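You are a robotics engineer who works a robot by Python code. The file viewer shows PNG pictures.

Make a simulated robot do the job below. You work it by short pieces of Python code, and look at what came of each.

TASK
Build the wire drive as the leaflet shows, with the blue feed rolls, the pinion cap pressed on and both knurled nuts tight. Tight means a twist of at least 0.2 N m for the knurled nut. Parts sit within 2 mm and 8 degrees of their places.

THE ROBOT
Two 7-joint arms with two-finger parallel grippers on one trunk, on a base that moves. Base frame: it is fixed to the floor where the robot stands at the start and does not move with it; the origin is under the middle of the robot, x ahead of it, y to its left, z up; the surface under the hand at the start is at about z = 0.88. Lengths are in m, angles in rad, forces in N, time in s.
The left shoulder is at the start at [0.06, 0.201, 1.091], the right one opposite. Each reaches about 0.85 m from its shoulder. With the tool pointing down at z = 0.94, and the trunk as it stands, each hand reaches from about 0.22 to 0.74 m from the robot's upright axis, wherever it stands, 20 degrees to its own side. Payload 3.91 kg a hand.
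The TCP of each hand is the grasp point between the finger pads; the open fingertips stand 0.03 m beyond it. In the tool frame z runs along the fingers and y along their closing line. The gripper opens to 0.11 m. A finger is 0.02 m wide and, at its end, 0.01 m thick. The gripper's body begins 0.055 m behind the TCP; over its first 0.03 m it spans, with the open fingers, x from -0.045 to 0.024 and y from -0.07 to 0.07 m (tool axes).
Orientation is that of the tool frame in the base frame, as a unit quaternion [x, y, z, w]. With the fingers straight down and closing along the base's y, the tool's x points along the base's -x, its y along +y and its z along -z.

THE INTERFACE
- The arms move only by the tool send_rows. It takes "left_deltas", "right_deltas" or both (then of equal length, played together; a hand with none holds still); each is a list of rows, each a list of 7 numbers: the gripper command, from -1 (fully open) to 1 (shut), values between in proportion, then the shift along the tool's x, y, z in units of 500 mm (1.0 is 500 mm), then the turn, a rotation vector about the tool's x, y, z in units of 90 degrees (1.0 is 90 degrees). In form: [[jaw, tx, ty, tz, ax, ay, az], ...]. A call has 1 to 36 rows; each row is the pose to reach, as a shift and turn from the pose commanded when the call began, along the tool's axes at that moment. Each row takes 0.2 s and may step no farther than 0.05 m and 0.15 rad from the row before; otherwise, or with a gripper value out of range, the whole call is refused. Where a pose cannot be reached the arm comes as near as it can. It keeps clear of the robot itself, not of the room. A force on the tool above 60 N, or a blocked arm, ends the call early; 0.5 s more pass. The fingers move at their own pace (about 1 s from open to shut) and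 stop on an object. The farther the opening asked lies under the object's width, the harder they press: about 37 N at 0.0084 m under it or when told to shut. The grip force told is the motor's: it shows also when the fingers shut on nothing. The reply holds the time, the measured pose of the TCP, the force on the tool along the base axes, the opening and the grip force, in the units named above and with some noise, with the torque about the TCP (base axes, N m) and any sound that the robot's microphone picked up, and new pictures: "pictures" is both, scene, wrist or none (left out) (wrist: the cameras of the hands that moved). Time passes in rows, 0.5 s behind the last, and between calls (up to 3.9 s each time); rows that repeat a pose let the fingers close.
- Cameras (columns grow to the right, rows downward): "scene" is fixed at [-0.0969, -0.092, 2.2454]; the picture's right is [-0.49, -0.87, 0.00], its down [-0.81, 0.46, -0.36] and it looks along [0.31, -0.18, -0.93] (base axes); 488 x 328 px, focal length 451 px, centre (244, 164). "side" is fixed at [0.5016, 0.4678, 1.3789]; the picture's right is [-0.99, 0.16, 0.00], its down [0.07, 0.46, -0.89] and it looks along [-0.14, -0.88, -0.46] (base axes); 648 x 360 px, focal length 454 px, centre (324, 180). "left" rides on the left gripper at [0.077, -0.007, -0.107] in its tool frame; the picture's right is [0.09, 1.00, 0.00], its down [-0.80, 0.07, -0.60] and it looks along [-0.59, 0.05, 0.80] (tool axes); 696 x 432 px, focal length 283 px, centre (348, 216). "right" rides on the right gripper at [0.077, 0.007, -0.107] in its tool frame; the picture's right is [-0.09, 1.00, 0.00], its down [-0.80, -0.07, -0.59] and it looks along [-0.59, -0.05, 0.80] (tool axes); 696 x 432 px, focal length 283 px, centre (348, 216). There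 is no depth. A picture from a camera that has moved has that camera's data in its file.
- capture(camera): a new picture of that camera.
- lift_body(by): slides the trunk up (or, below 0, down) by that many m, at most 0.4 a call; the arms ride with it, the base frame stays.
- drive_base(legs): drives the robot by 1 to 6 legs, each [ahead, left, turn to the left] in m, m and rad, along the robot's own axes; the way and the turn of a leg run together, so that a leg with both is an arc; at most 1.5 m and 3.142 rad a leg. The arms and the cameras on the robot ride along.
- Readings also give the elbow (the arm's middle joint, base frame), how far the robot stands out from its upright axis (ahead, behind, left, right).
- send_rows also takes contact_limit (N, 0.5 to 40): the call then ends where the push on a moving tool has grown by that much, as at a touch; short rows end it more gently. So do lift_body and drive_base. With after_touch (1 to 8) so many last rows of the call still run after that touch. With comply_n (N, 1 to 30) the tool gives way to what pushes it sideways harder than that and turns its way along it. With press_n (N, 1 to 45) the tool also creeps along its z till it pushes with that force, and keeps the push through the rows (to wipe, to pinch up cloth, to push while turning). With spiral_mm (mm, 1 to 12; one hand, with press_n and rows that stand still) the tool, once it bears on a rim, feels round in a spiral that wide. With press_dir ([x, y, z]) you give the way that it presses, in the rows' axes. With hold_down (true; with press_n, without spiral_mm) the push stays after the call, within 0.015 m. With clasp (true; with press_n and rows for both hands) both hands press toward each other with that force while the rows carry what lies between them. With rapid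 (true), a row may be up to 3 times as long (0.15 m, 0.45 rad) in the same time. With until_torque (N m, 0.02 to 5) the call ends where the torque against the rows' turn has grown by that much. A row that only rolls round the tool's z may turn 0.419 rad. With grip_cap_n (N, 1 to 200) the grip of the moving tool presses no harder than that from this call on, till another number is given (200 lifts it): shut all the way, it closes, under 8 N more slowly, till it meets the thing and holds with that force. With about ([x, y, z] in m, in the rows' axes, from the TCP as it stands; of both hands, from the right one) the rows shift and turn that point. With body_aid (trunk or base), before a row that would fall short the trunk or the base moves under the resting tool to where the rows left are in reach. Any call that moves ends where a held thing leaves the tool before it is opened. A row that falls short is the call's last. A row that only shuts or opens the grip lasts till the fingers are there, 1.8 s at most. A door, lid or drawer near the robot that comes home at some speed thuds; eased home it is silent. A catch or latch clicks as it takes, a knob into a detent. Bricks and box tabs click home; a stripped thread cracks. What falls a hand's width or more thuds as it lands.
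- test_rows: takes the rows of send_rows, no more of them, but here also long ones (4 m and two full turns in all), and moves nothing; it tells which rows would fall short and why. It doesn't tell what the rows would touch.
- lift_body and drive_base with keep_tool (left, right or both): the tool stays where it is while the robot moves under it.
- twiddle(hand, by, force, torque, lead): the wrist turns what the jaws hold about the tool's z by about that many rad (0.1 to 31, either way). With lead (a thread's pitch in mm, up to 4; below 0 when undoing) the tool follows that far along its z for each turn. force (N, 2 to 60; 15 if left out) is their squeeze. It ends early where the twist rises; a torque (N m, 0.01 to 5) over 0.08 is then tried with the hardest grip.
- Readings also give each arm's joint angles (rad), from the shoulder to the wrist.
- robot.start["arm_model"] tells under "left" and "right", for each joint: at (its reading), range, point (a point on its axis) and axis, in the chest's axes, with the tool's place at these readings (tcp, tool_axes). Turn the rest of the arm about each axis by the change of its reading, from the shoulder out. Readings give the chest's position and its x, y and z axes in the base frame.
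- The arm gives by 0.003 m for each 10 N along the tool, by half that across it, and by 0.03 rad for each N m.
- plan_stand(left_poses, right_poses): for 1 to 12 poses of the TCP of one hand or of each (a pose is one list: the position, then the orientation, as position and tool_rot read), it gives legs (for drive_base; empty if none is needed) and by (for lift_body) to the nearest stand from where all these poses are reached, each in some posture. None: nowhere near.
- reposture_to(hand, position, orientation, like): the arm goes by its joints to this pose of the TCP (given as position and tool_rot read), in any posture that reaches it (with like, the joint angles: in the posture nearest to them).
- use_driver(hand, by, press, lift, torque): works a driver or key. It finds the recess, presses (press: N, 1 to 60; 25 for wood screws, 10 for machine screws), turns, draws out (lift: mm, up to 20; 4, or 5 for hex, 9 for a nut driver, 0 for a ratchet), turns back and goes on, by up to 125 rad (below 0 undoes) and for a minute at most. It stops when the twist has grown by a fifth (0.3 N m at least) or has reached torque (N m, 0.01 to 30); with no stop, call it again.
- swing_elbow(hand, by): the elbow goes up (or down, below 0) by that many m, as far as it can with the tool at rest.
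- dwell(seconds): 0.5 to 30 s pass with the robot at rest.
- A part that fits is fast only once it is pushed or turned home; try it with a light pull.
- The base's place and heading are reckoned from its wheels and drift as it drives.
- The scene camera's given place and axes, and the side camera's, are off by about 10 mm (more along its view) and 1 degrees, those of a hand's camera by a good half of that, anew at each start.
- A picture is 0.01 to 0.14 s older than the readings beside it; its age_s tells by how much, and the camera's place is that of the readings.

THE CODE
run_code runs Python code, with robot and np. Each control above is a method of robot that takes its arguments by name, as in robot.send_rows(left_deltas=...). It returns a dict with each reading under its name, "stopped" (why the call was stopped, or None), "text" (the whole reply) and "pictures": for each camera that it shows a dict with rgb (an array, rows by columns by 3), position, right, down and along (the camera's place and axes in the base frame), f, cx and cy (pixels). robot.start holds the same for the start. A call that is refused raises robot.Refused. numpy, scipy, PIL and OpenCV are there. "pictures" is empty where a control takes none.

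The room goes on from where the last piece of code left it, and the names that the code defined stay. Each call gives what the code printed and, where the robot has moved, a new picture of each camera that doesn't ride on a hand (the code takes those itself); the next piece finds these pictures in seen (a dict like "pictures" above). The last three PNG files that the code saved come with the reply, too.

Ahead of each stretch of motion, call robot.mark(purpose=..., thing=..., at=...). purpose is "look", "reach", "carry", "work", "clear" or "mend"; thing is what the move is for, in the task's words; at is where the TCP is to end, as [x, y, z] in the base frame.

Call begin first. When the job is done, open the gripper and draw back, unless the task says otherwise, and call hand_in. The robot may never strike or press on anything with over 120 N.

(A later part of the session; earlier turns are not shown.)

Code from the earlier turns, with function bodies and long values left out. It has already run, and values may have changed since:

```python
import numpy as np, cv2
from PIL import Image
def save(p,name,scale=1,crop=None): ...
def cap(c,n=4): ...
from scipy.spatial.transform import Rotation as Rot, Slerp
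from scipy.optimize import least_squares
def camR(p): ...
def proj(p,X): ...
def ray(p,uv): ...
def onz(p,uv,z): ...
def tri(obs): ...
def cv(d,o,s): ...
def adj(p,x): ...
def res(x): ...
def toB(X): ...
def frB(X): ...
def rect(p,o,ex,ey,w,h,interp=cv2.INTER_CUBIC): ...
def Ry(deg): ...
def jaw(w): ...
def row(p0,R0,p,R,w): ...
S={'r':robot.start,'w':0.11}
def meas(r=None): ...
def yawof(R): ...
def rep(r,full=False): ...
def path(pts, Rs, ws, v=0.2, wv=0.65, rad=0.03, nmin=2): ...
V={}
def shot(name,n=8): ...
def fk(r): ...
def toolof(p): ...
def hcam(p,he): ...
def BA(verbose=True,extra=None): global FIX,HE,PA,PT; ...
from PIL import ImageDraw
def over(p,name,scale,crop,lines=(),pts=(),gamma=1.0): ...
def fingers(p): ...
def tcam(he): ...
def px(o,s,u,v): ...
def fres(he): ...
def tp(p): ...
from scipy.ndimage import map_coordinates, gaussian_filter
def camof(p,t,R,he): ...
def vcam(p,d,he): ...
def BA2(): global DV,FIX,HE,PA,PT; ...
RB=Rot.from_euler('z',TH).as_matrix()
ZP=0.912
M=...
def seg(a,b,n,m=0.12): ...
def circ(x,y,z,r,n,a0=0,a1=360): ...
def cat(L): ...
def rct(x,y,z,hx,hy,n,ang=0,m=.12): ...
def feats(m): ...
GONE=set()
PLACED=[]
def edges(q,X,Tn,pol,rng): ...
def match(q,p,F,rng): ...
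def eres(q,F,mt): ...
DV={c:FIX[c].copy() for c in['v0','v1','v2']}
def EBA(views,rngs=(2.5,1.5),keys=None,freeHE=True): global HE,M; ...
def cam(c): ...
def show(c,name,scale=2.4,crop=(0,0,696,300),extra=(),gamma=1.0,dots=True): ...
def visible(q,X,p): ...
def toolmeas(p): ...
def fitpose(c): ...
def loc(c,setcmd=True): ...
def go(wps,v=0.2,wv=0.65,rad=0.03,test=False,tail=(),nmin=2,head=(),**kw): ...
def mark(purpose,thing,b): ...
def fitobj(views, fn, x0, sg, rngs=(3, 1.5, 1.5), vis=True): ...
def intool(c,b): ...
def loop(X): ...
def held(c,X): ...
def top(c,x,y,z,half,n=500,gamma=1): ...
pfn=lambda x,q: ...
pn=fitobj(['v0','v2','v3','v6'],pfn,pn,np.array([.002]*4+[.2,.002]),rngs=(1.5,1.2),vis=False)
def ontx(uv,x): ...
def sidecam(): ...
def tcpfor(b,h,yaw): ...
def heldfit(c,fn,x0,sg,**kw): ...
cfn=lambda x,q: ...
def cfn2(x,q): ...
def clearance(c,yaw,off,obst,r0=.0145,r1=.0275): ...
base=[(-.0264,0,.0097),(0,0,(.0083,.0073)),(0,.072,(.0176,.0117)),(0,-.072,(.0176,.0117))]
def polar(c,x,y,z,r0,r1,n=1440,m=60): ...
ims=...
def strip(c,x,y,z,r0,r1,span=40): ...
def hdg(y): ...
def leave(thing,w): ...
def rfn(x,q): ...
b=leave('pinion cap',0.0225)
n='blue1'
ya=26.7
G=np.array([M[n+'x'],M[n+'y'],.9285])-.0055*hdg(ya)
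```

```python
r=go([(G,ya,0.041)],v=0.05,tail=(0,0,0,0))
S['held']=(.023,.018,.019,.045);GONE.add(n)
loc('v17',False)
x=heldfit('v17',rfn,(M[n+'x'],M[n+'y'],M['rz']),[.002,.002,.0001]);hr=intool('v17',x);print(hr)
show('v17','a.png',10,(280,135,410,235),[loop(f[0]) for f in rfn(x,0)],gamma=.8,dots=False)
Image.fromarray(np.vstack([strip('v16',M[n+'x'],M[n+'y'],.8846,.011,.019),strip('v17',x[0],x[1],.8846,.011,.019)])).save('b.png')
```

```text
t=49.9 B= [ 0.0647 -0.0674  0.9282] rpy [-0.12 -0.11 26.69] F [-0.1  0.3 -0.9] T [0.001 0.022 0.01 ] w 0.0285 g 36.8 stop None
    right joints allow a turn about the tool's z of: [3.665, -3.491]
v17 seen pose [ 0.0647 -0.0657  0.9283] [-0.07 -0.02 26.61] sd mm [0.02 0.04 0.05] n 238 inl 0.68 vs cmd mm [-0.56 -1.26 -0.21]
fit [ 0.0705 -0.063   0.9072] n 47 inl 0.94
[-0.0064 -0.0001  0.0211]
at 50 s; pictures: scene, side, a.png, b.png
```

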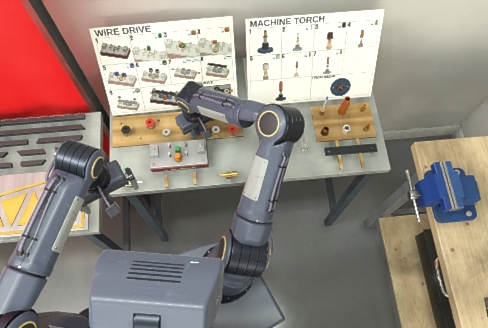

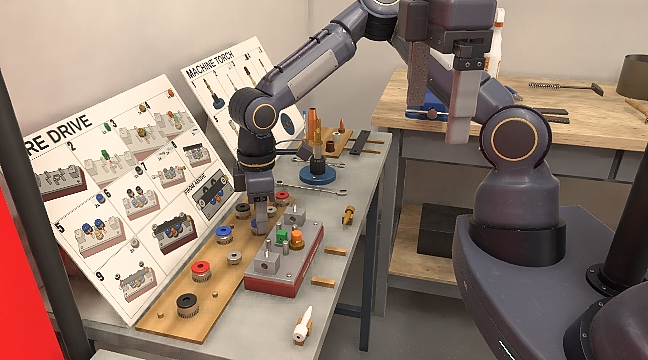

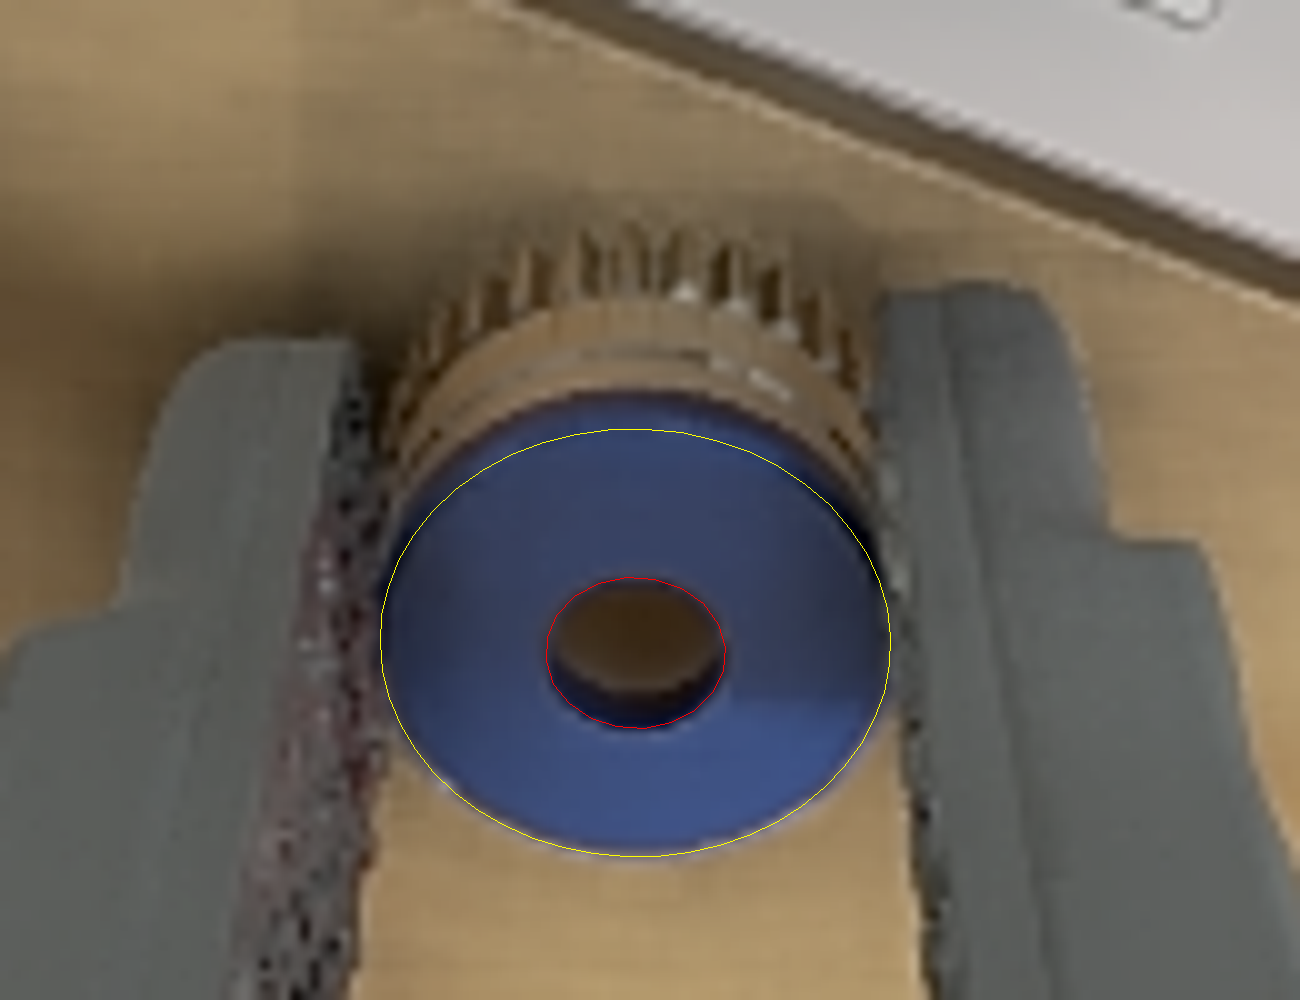

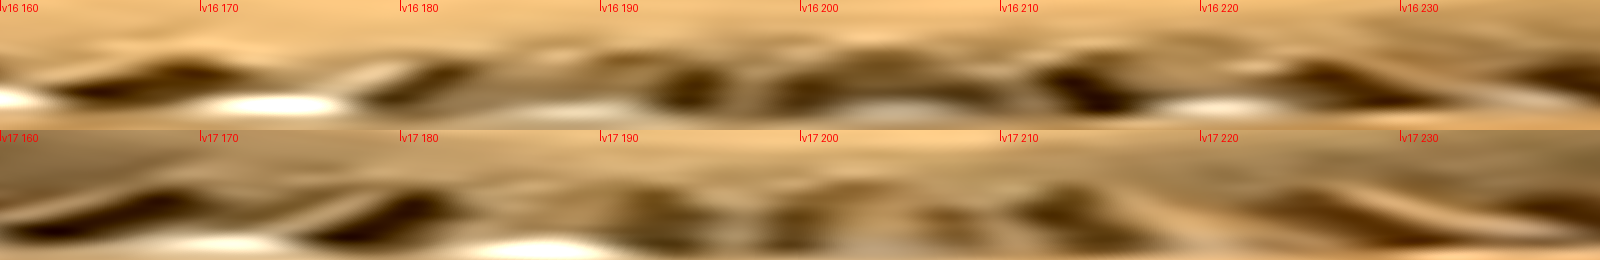

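```python
HR=M['rz']-.8846
def carry(thing,tgt,yw,hover,zt=1.008,v=.16):
    b=toB(S['cmd'][0]);mark('carry',thing,tgt)
    return go([((b[0],b[1],zt),None,None),((tgt[0],tgt[1],zt+.004),yw,None),(tgt+[0,0,hover],yw,None)],v=v,rad=.028)
def checkroll(c,h):
    c0=held(c,h);x=heldfit(c,rfn,c0,[.002,.002,.0001]);print('roll top',x,'in tool',intool(c,x))
    show(c,'a.png',5,(180,60,510,255),[loop(f[0]) for f in rfn(x,0)],gamma=.9);return x
yw=64.6;tgt=tcpfor((-M['px'],-M['py'],ZP+HR),hr,yw);print(tgt)
carry('first blue feed roll',tgt,yw,.0305)
loc('v18');x=checkroll('v18',hr)
```

```text
[-0.0182 -0.0317  0.9557]
t=52.6 B= [-0.018  -0.033   0.9858] rpy [ 0.17 -0.19 64.46] F [-0.5  0.4 -1. ] T [-0.033 -0.025  0.05 ] w 0.0285 g 36.8 stop None
    right joints allow a turn about the tool's z of: [3.316, -3.142]
v18 seen pose [-0.0185 -0.0328  0.9857] [-0.03 -0.15 64.47] sd mm [0.07 0.09 0.17] n 212 inl 0.69 vs cmd mm [-0.33 -1.1  -0.51]
fit [-0.0156 -0.027   0.9647] n 47 inl 0.87
roll top [-0.0156 -0.027   0.9647] in tool [-0.0064 -0.0001  0.021 ]
at 53 s; pictures: scene, side, a.png
```

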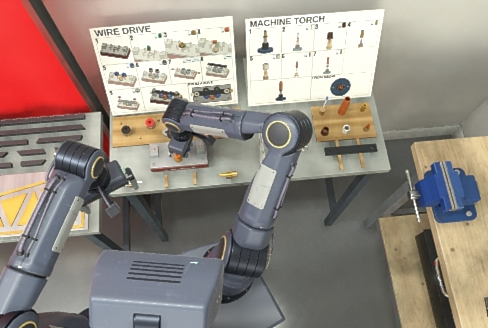

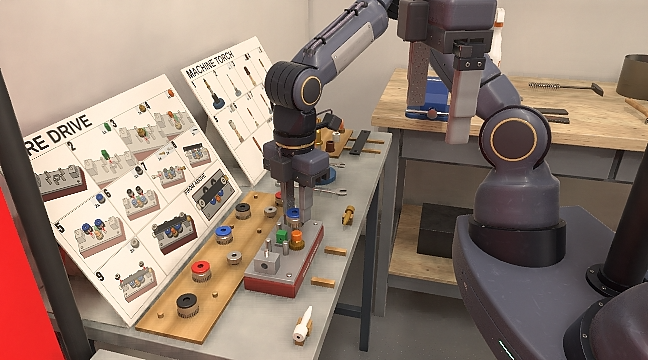

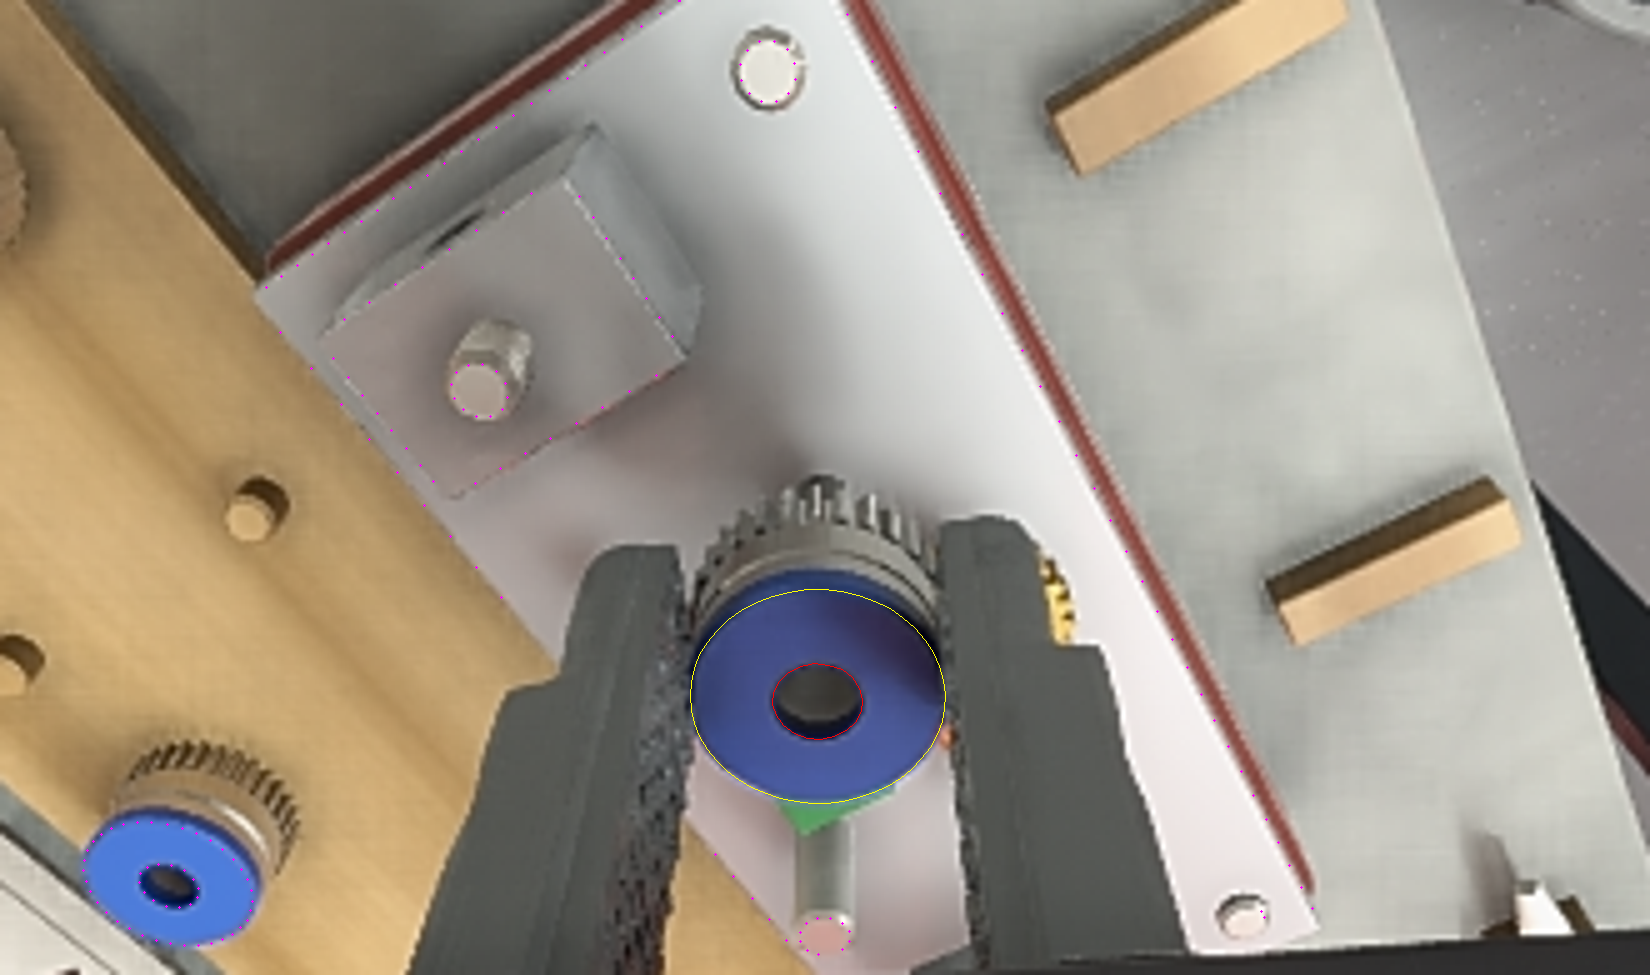

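```python
r=go([(tgt+[0,0,.0278],yw,None),(tgt+[0,0,-.003],yw,None)],v=0.012,rad=.001,contact_limit=6)
loc('v19');x=checkroll('v19',hr)
```

```text
t=56.5 B= [-0.018  -0.0306  0.9568] rpy [ 0.01  0.36 64.93] F [ 0.4 -0.   0.1] T [ 0.042 -0.047  0.   ] w 0.0285 g 36.9 stop stopped in row 17 (right hand): the force on the tool changed by as much as was asked; the commanded pose now lies on the row's line, as far along as the tool got
    right joints allow a turn about the tool's z of: [4.189, -3.142] | stopped in row 17 (right hand): the force on the tool changed by as much as was asked; the commanded pose now lies on the row's line, as far along as the tool got
v19 seen pose [-0.0183 -0.0308  0.957 ] [-0.06  0.48 64.65] sd mm [0.07 0.07 0.21] n 158 inl 0.55 vs cmd mm None
fit [-0.0153 -0.0252  0.9359] n 47 inl 0.51
roll top [-0.0153 -0.0252  0.9359] in tool [-0.0065 -0.0002  0.0211]
at 56 s; pictures: scene, side, a.png
```

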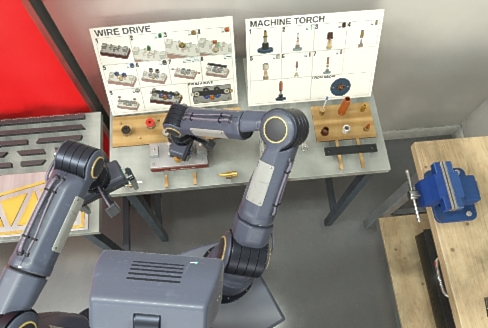

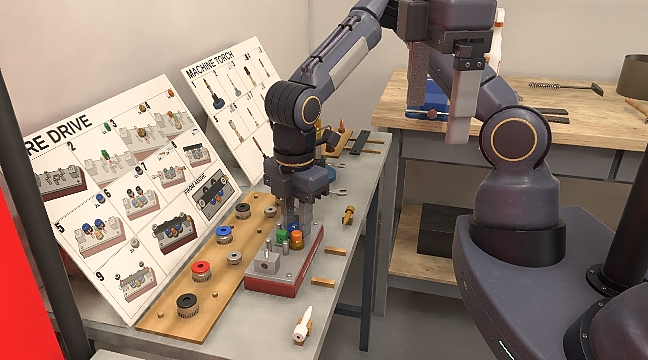

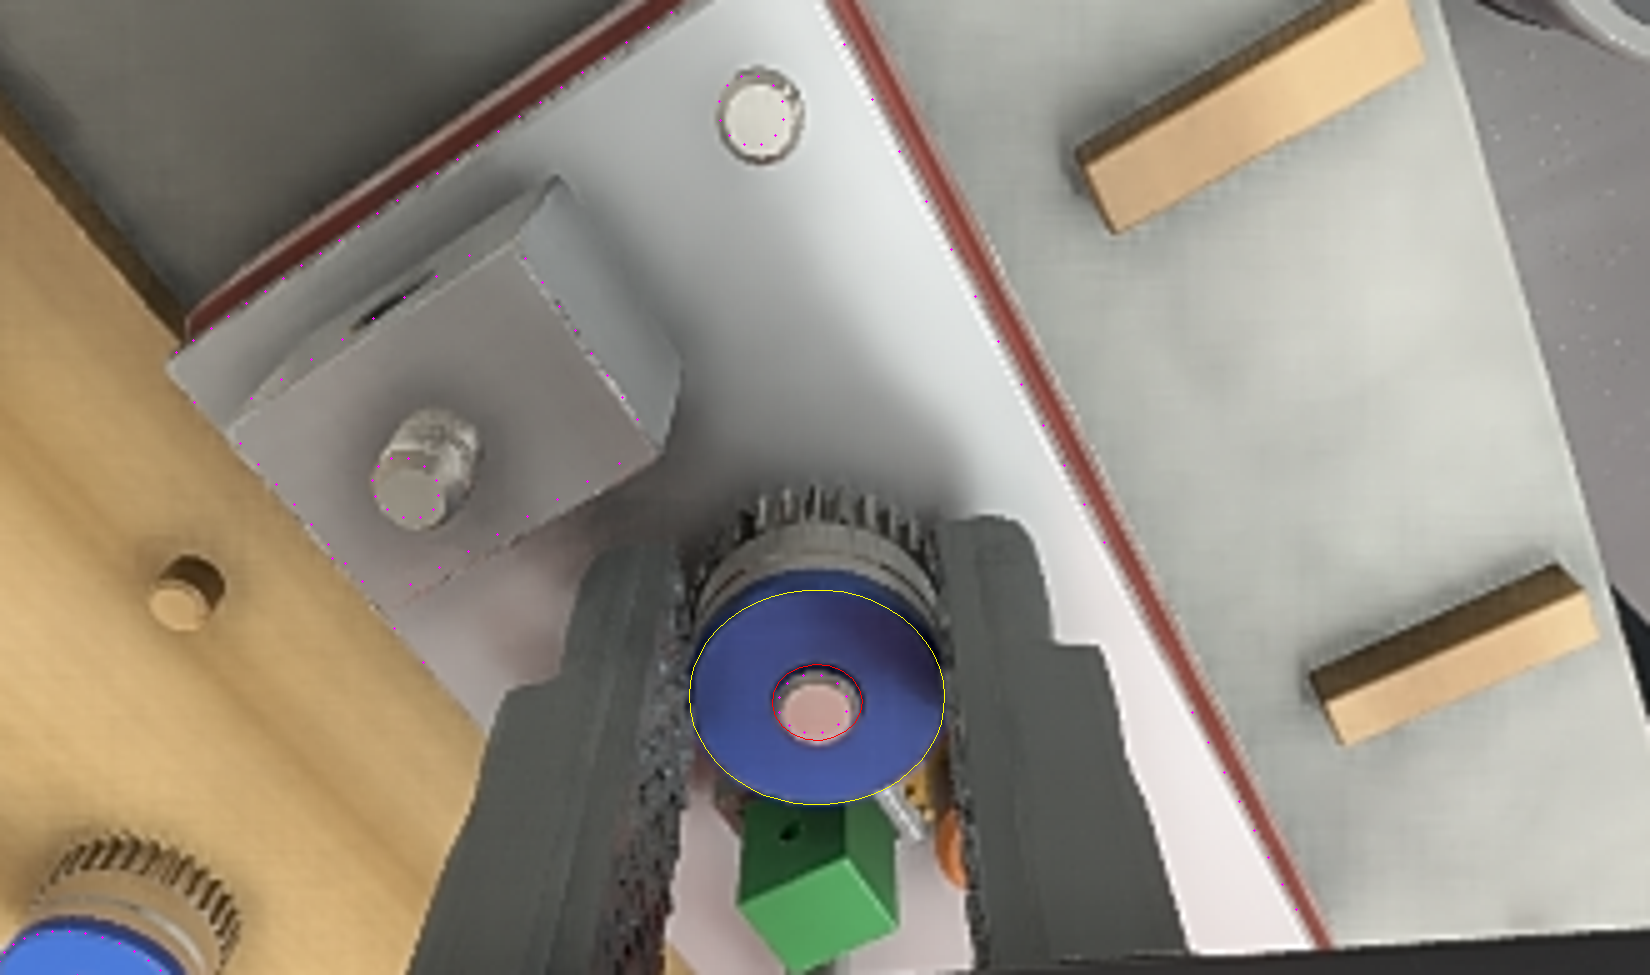

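```python
def fitpose(c):
    p=V[c];F=feats(M);d0=np.array([0,0,-.0005,-.0005,-.0013,-.0004])
    p['sm']=np.stack([gaussian_filter(p['rgb'][...,k],0.5) for k in range(3)],-1).astype(np.float32)
    q=vcam(p,d0,HE);F2={}
    for k,(X,Tn,pol) in F.items():
        if k.split('_')[0] in p.get('gone',()): continue
        v=visible(q,X,p)
        if pol==2: v&=((toB(q['position'])-X)*np.cross([0,0,1],Tn)).sum(1)>0
        if v.any(): F2[k]=(X[v],Tn[v],pol)
    def m2(q,rng):
        out={}
        for k,(X,Tn,pol) in F2.items():
            uv,n,ok=edges(q,X,Tn,pol,rng)
            if ok.any(): out[k]=(np.where(ok)[0],uv[ok],n[ok])
        return out
    best=None;rs=np.random.RandomState(0)
    for it in range(12):
        d=(d0 if it<6 else best[1]).copy()
        if it: d[:3]+=rs.randn(3)*(.001 if it<6 else .0005)
        for rng in((3,2,1.2) if it<6 else (1.5,1.2)):
            mt=m2(vcam(p,d,HE),rng)
            s=least_squares(lambda x:np.r_[(x-d0)/np.r_[[.001]*3,[.001]*3],eres(vcam(p,x,HE),F2,mt)],d,x_scale=.001,max_nfev=12);d=s.x
        sc=np.exp(-s.fun[6:]**2/.8).sum()-.5*(s.fun[:6]**2).sum()
        if best is None or sc>best[0]: best=(sc,d,s)
    _,d,s=best
    DV[c]=d;t,R=cam(c)['T'];sd=np.sqrt(np.diag(np.linalg.inv(s.jac.T@s.jac)))
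    print(c,'seen pose',toB(t),yawof(R).round(2),'sd mm',(sd[:3]*1e3).round(2),'n',len(s.fun)-6,'inl',(abs(s.fun[6:])<.7).mean().round(2),'vs cmd mm',None if p.get('cmd') is None else ((t-p['cmd'][0])@RB*1e3).round(2))
    return t,R
fitpose('v18');S['cmd']=fitpose('v19')
b=leave('first blue feed roll',0.034);PLACED.append((-M['px'],-M['py'],.0168,0,ZP+.024))
n='blue2';ya=-2;G=np.array([M[n+'x'],M[n+'y'],.9285])-.0053*hdg(ya)
mark('reach','second blue feed roll',G)
r=go([((b[0],b[1],1.0),None,0.034),((G[0],G[1],0.997),ya,0.041),((G[0],G[1],0.946),ya,0.041)],v=0.16,rad=.025)
loc('v20')
show('v20','a.png')
```

```text
v18 seen pose [-0.0185 -0.0329  0.9858] [ 0.03 -0.18 64.48] sd mm [0.06 0.08 0.15] n 196 inl 0.82 vs cmd mm [-0.28 -1.23 -0.36]
v19 seen pose [-0.0183 -0.0318  0.9563] [-0.1   0.35 64.94] sd mm [0.05 0.06 0.13] n 164 inl 0.73 vs cmd mm None
t=57.2 B= [-0.0178 -0.0306  0.957 ] rpy [ 0.05  0.47 64.93] F [0.1 0.  0.4] T [ 0.002 -0.054  0.01 ] w 0.0342 g 0.1 stop None
    right joints allow a turn about the tool's z of: [4.189, -3.142]
t=60.6 B= [ 0.1185 -0.0208  0.9474] rpy [-0.05  0.22 -2.17] F [-0.   0.3 -0.1] T [-0.002 -0.045  0.03 ] w 0.0403 g 0.1 stop None
    right joints allow a turn about the tool's z of: [2.967, -4.014]
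v20 seen pose [ 0.1179 -0.0199  0.9464] [-0.02  0.1  -2.23] sd mm [0.06 0.06 0.06] n 167 inl 0.8 vs cmd mm [-0.32 -0.12  0.36]
at 61 s; pictures: scene, side, a.png
```

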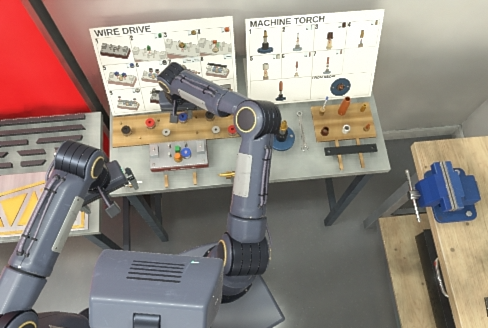

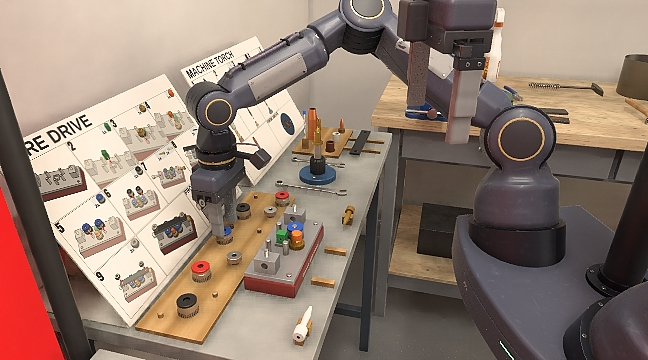

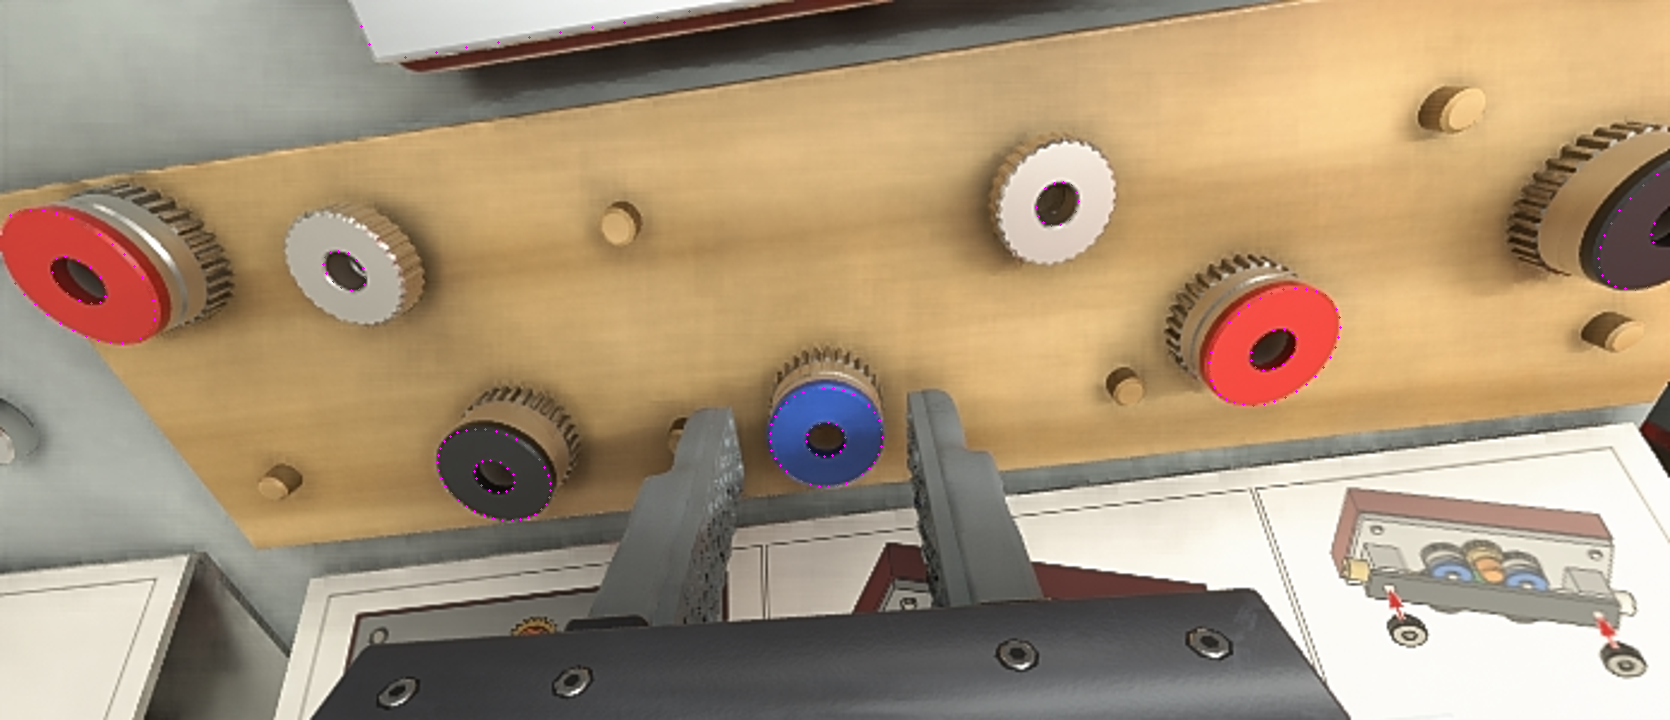

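```python
def griproll(c,pre):
    r=go([(G,ya,0.041)],v=0.05,tail=(0,0,0,0))
    S['held']=(.023,.018,.019,.045);GONE.add(n)
    loc(c,False)
    x=heldfit(c,rfn,(M[n+'x'],M[n+'y'],M['rz']),[.002,.002,.0001]);hr=intool(c,x);print(hr)
    show(c,'a.png',6,(280,135,410,235),[loop(f[0]) for f in rfn(x,0)],gamma=.8,dots=False)
    Image.fromarray(np.vstack([strip(pre,M[n+'x'],M[n+'y'],.8846,.011,.019),strip(c,x[0],x[1],.8846,.011,.019)])).save('b.png');return hr
hr=griproll('v21','v20')
```

```text
t=62.9 B= [ 0.1173 -0.02    0.9299] rpy [-0.06 -0.25 -2.17] F [0.8 0.4 0. ] T [ 0.03  -0.019  0.   ] w 0.0285 g 37.0 stop None
    right joints allow a turn about the tool's z of: [2.967, -4.014]
v21 seen pose [ 0.1178 -0.0194  0.9288] [-0.01 -0.35 -2.22] sd mm [0.06 0.07 0.06] n 109 inl 0.74 vs cmd mm [-0.37  0.36  0.26]
fit [ 0.1234 -0.0198  0.9072] n 46 inl 0.78
[-0.0054 -0.0002  0.0216]
at 63 s; pictures: scene, side, a.png, b.png
```

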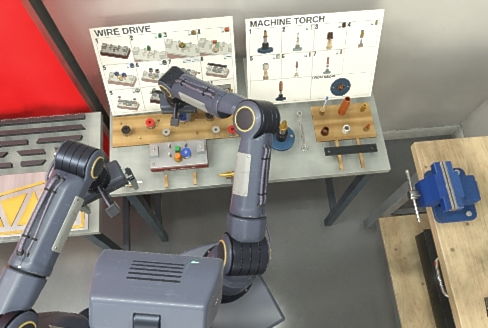

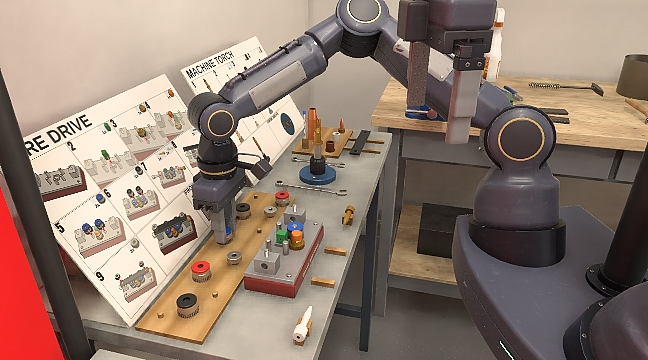

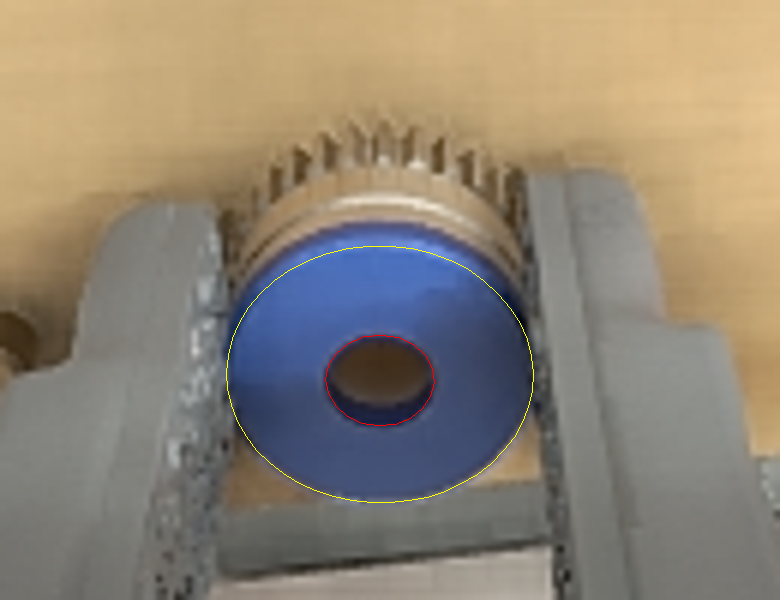

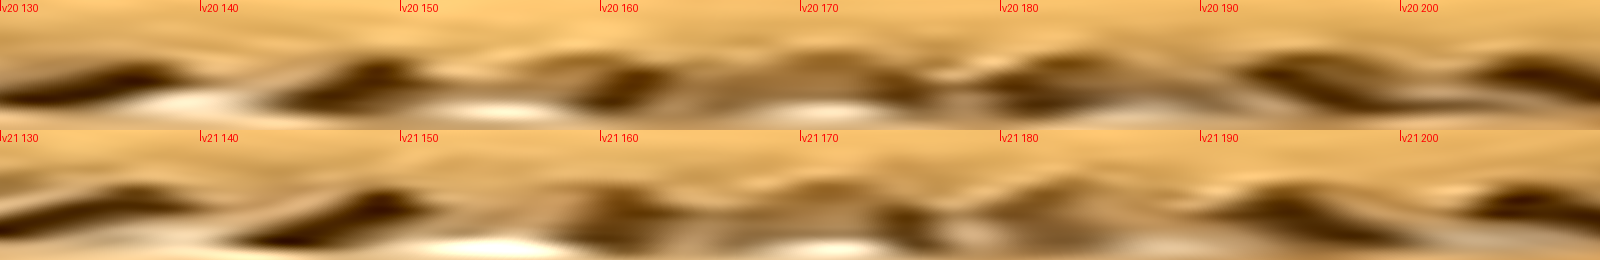

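```python
yw=-63.7;tgt=tcpfor((-M['px'],M['py'],ZP+HR),hr,yw);print(tgt)
carry('second blue feed roll',tgt,yw,.0305)
loc('v22');x=checkroll('v22',hr)
```

```text
[-0.0176  0.0309  0.9562]
t=66.3 B= [-0.0172  0.0321  0.9867] rpy [  0.     0.   -63.48] F [-0.3 -0.7 -1.3] T [ 0.013 -0.005  0.   ] w 0.0285 g 36.6 stop None
    right joints allow a turn about the tool's z of: [1.745, -5.585]
v22 seen pose [-0.0171  0.0329  0.9859] [  0.11  -0.13 -63.42] sd mm [0.06 0.08 0.14] n 188 inl 0.82 vs cmd mm [ 0.47  2.01 -0.76]
fit [-0.0147  0.0279  0.9644] n 47 inl 0.87
roll top [-0.0147  0.0279  0.9644] in tool [-0.0056 -0.0001  0.0215]
at 66 s; pictures: scene, side, a.png
```

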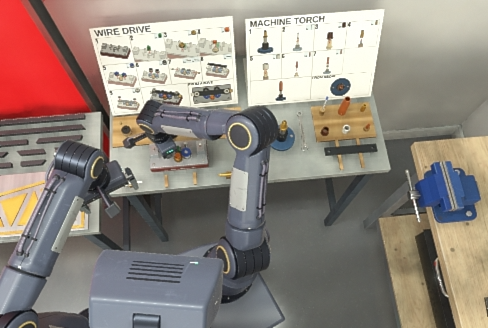

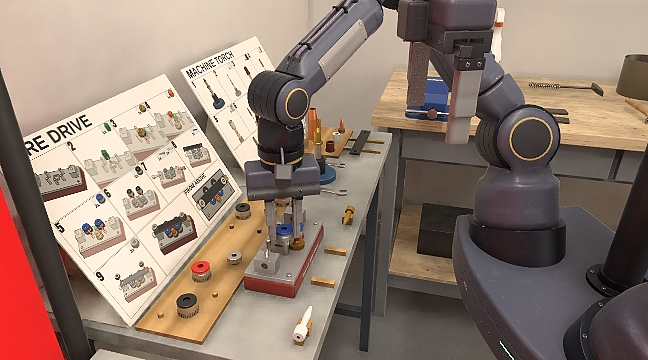

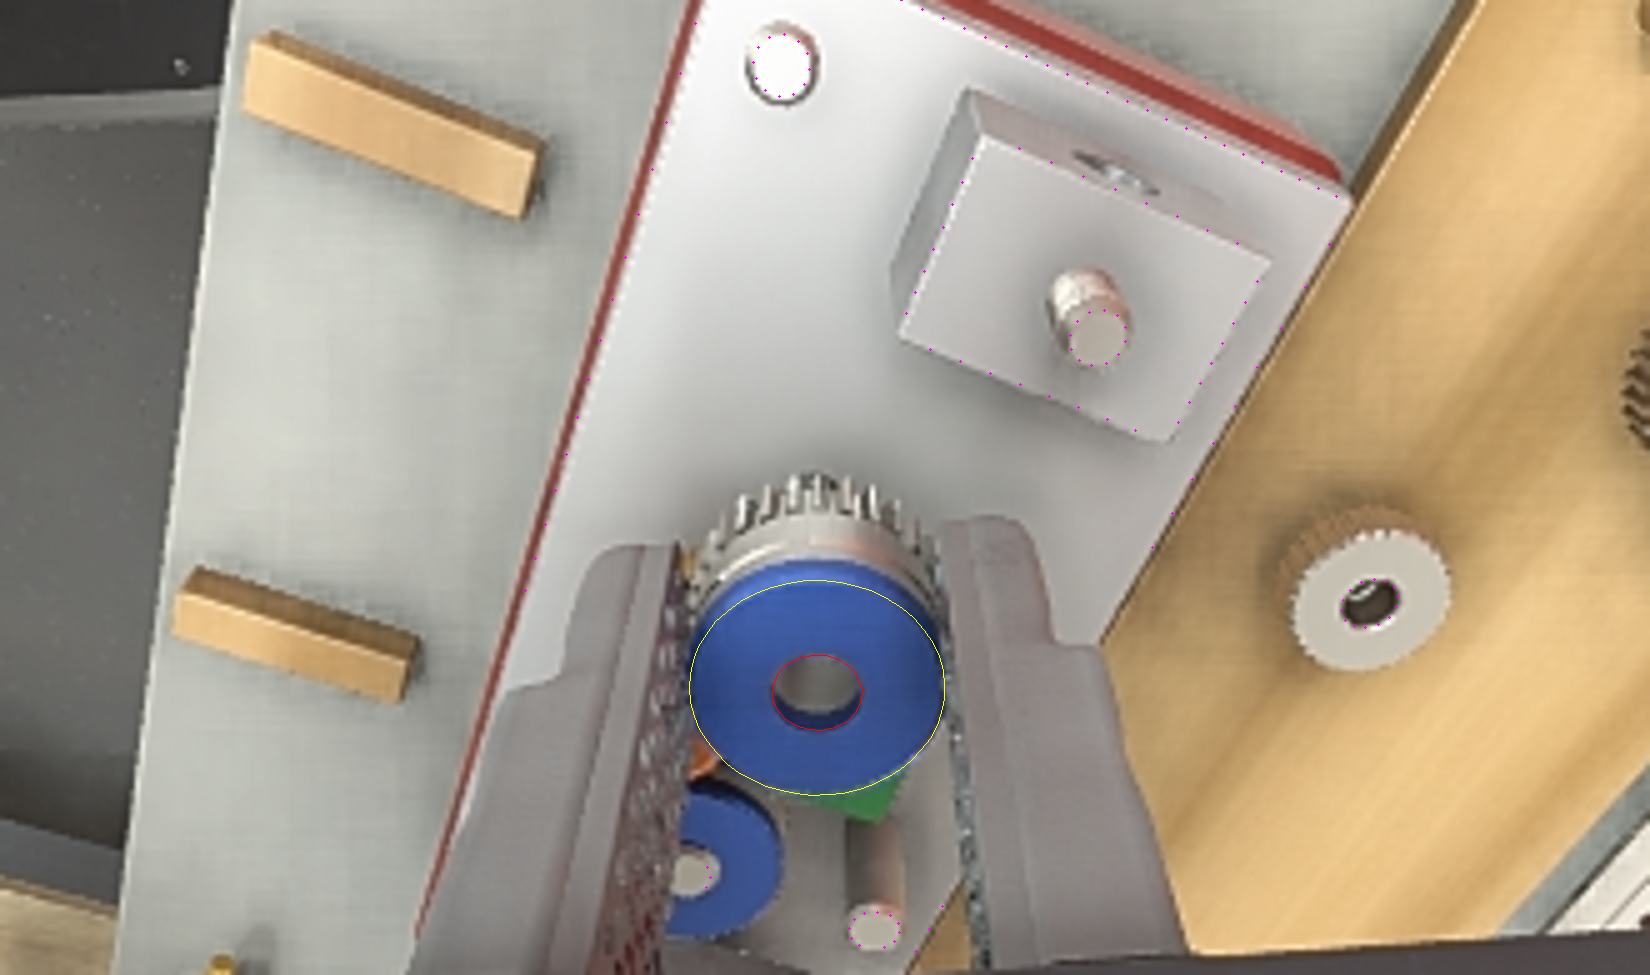

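```python
tgt=tcpfor((-M['px'],M['py'],ZP+HR),intool('v22',x),yw)
r=go([(tgt+[0,0,.0278],yw,None),(tgt+[0,0,-.003],yw,None)],v=0.012,rad=.001,contact_limit=6)
loc('v23');x=checkroll('v23',hr)
```

```text
t=70.3 B= [-0.0187  0.0295  0.9567] rpy [ -0.08  -0.08 -63.97] F [-0.2  0.  -0.9] T [-0.005 -0.013  0.03 ] w 0.0285 g 36.6 stop stopped in row 17 (right hand): the force on the tool changed by as much as was asked; the commanded pose now lies on the row's line, as far along as the tool got
    right joints allow a turn about the tool's z of: [1.745, -5.585] | stopped in row 17 (right hand): the force on the tool changed by as much as was asked; the commanded pose now lies on the row's line, as far along as the tool got
v23 seen pose [-0.0178  0.0307  0.9561] [  0.06  -0.19 -63.88] sd mm [0.05 0.06 0.13] n 164 inl 0.79 vs cmd mm None
fit [-0.0153  0.0255  0.9346] n 45 inl 0.58
roll top [-0.0153  0.0255  0.9346] in tool [-0.0057 -0.0001  0.0216]
at 70 s; pictures: scene, side, a.png
```

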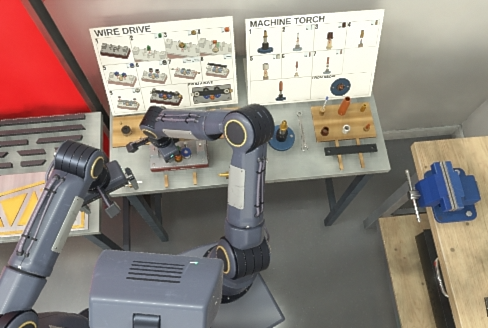

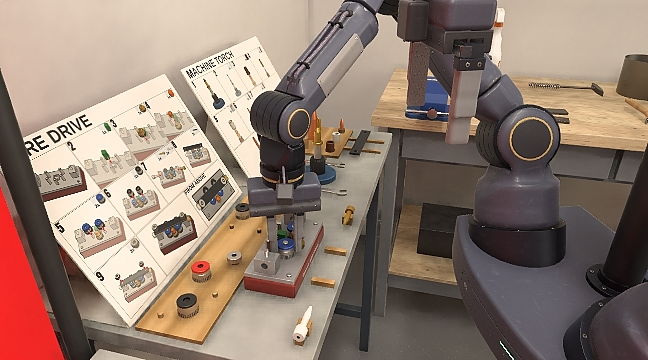

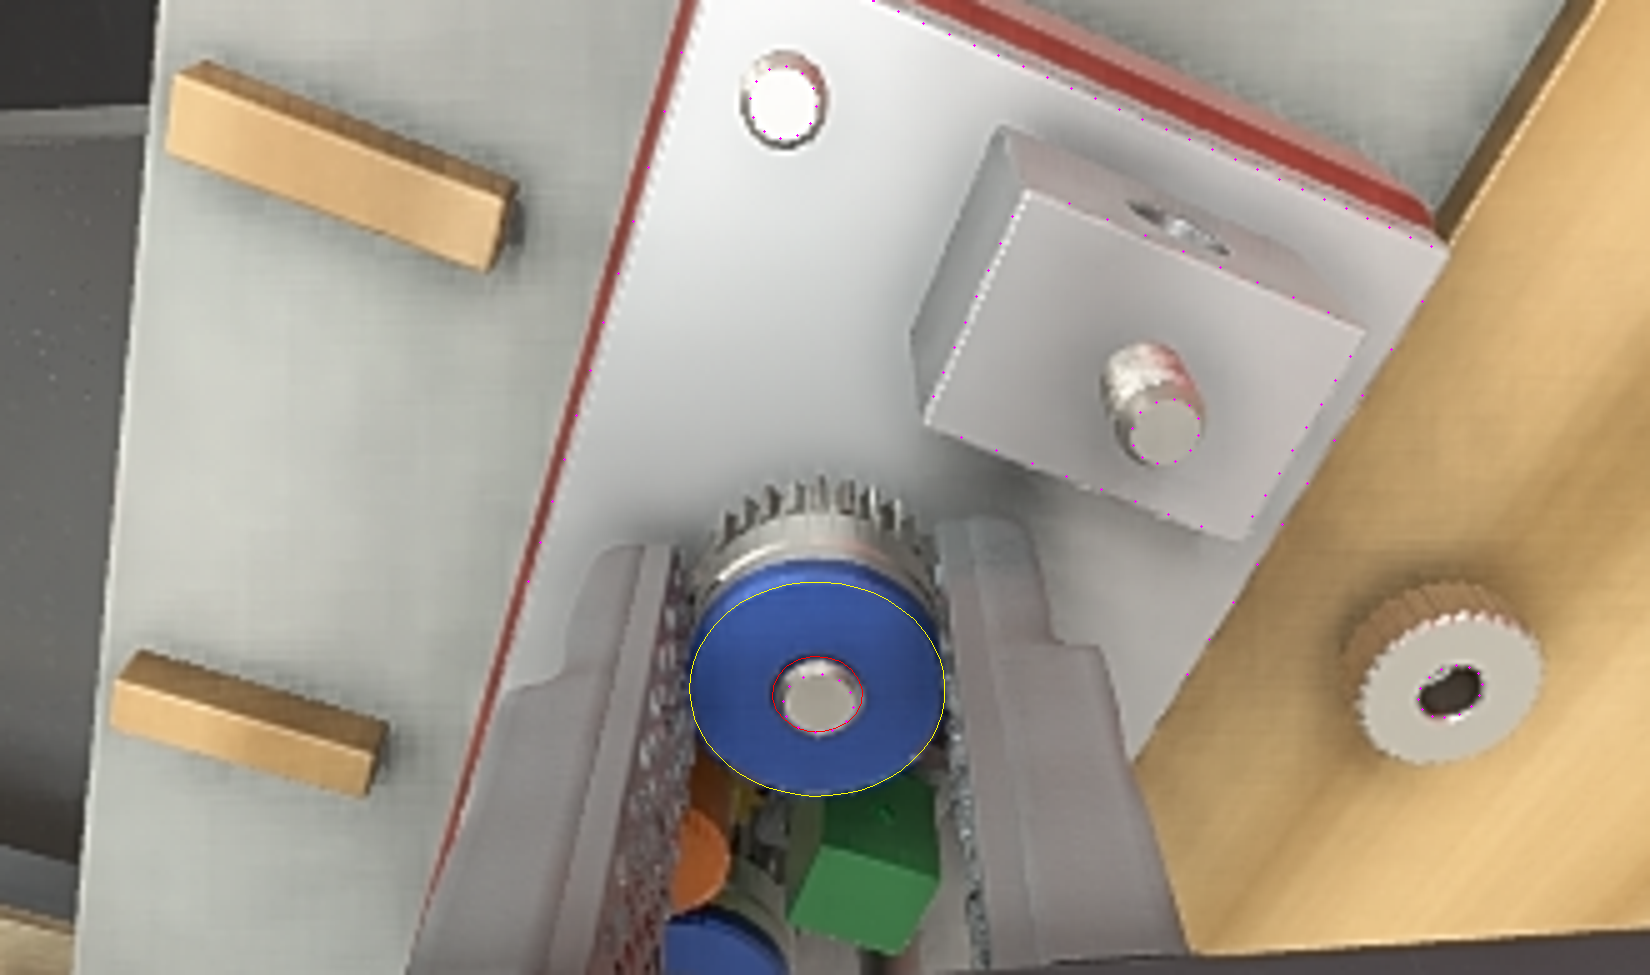

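```python
b=leave('second blue feed roll',0.034);PLACED.append((-M['px'],M['py'],.0168,0,ZP+.024))
n='black1';ya=-30.5;G=np.array([M[n+'x'],M[n+'y'],.9285])+.003*hdg(ya)
mark('reach','first black pressure roll',G)
r=go([((b[0],b[1],1.0),None,0.034),((G[0],G[1],0.997),ya,0.041),((G[0],G[1],0.946),ya,0.041)],v=0.17,rad=.025)
loc('v24')
show('v24','a.png',2)
```

```text
t=71.3 B= [-0.019   0.0285  0.9577] rpy [ -0.08  -0.08 -63.97] F [-0.5 -0.1  0.6] T [-0.019 -0.03   0.   ] w 0.034 g 0.1 stop None
    right joints allow a turn about the tool's z of: [1.745, -5.585]
t=74.2 B= [ 0.125  -0.1117  0.9446] rpy [  0.1    0.56 -30.66] F [-1.3 -0.2  0.1] T [ 0.012 -0.027 -0.03 ] w 0.0412 g 0.0 stop None
    right joints allow a turn about the tool's z of: [2.967, -4.363]
v24 seen pose [ 0.1258 -0.111   0.9442] [  0.07   0.45 -30.62] sd mm [0.08 0.12 0.18] n 79 inl 0.8 vs cmd mm [-0.31 -1.   -1.85]
at 74 s; pictures: scene, side, a.png
```

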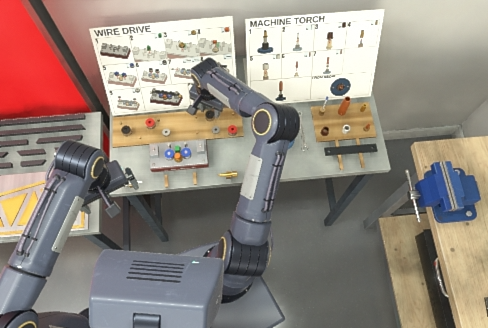

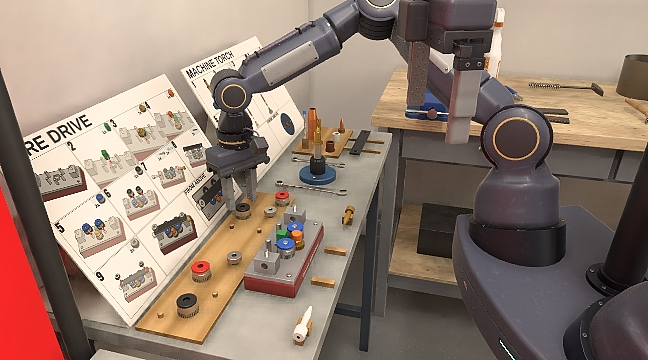

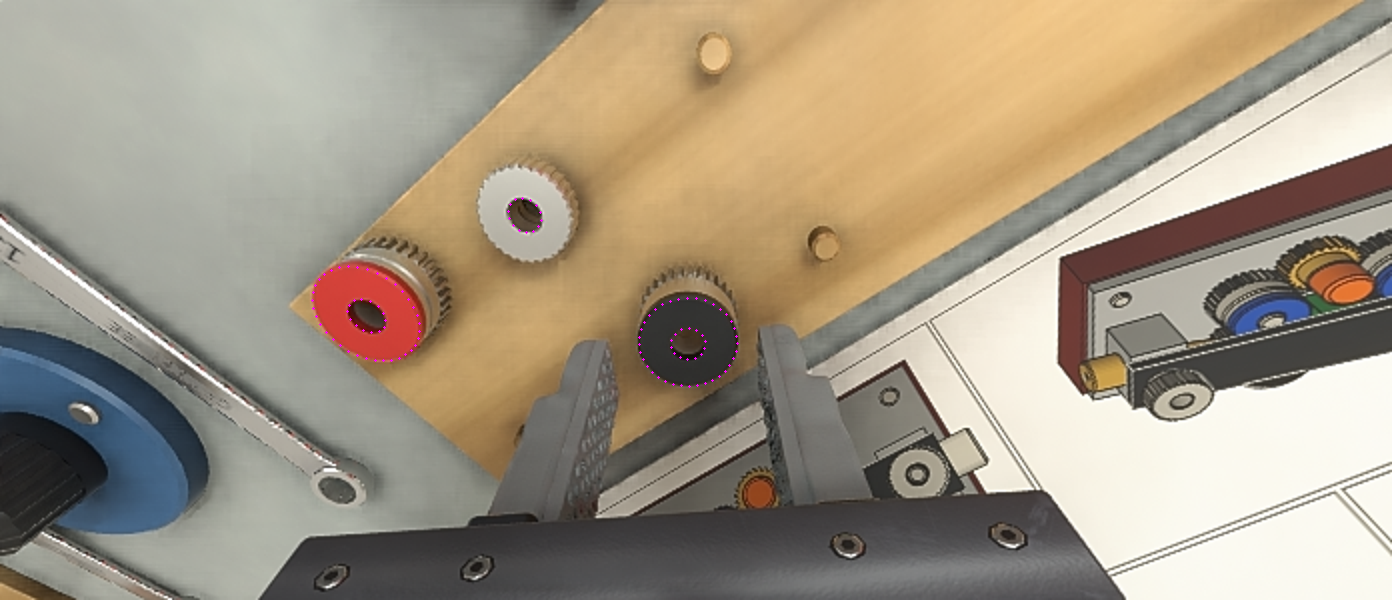

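```python
def blend(c,k=.5):
    t,R=cam(c)['T'];t0,R0=V[c]['cmd'];S['cmd']=(k*t+(1-k)*t0,Rot.from_matrix([R,R0]).mean([k,1-k]).as_matrix())
blend('v24')
hr=griproll('v25','v24')
```

```text
t=76.6 B= [ 0.1252 -0.1124  0.9286] rpy [  0.31   0.16 -30.66] F [-0.6  0.8 -0.1] T [ 0.018  0.008 -0.01 ] w 0.0281 g 37.0 stop None
    right joints allow a turn about the tool's z of: [2.967, -4.363]
v25 seen pose [ 0.1258 -0.1109  0.9283] [  0.28   0.07 -30.61] sd mm [0.08 0.19 0.27] n 48 inl 0.85 vs cmd mm [-0.3  -0.93 -0.18]
fit [ 0.1231 -0.1094  0.9073] n 41 inl 0.88
[ 0.0031 -0.0002  0.0211]
at 77 s; pictures: scene, side, a.png, b.png
```

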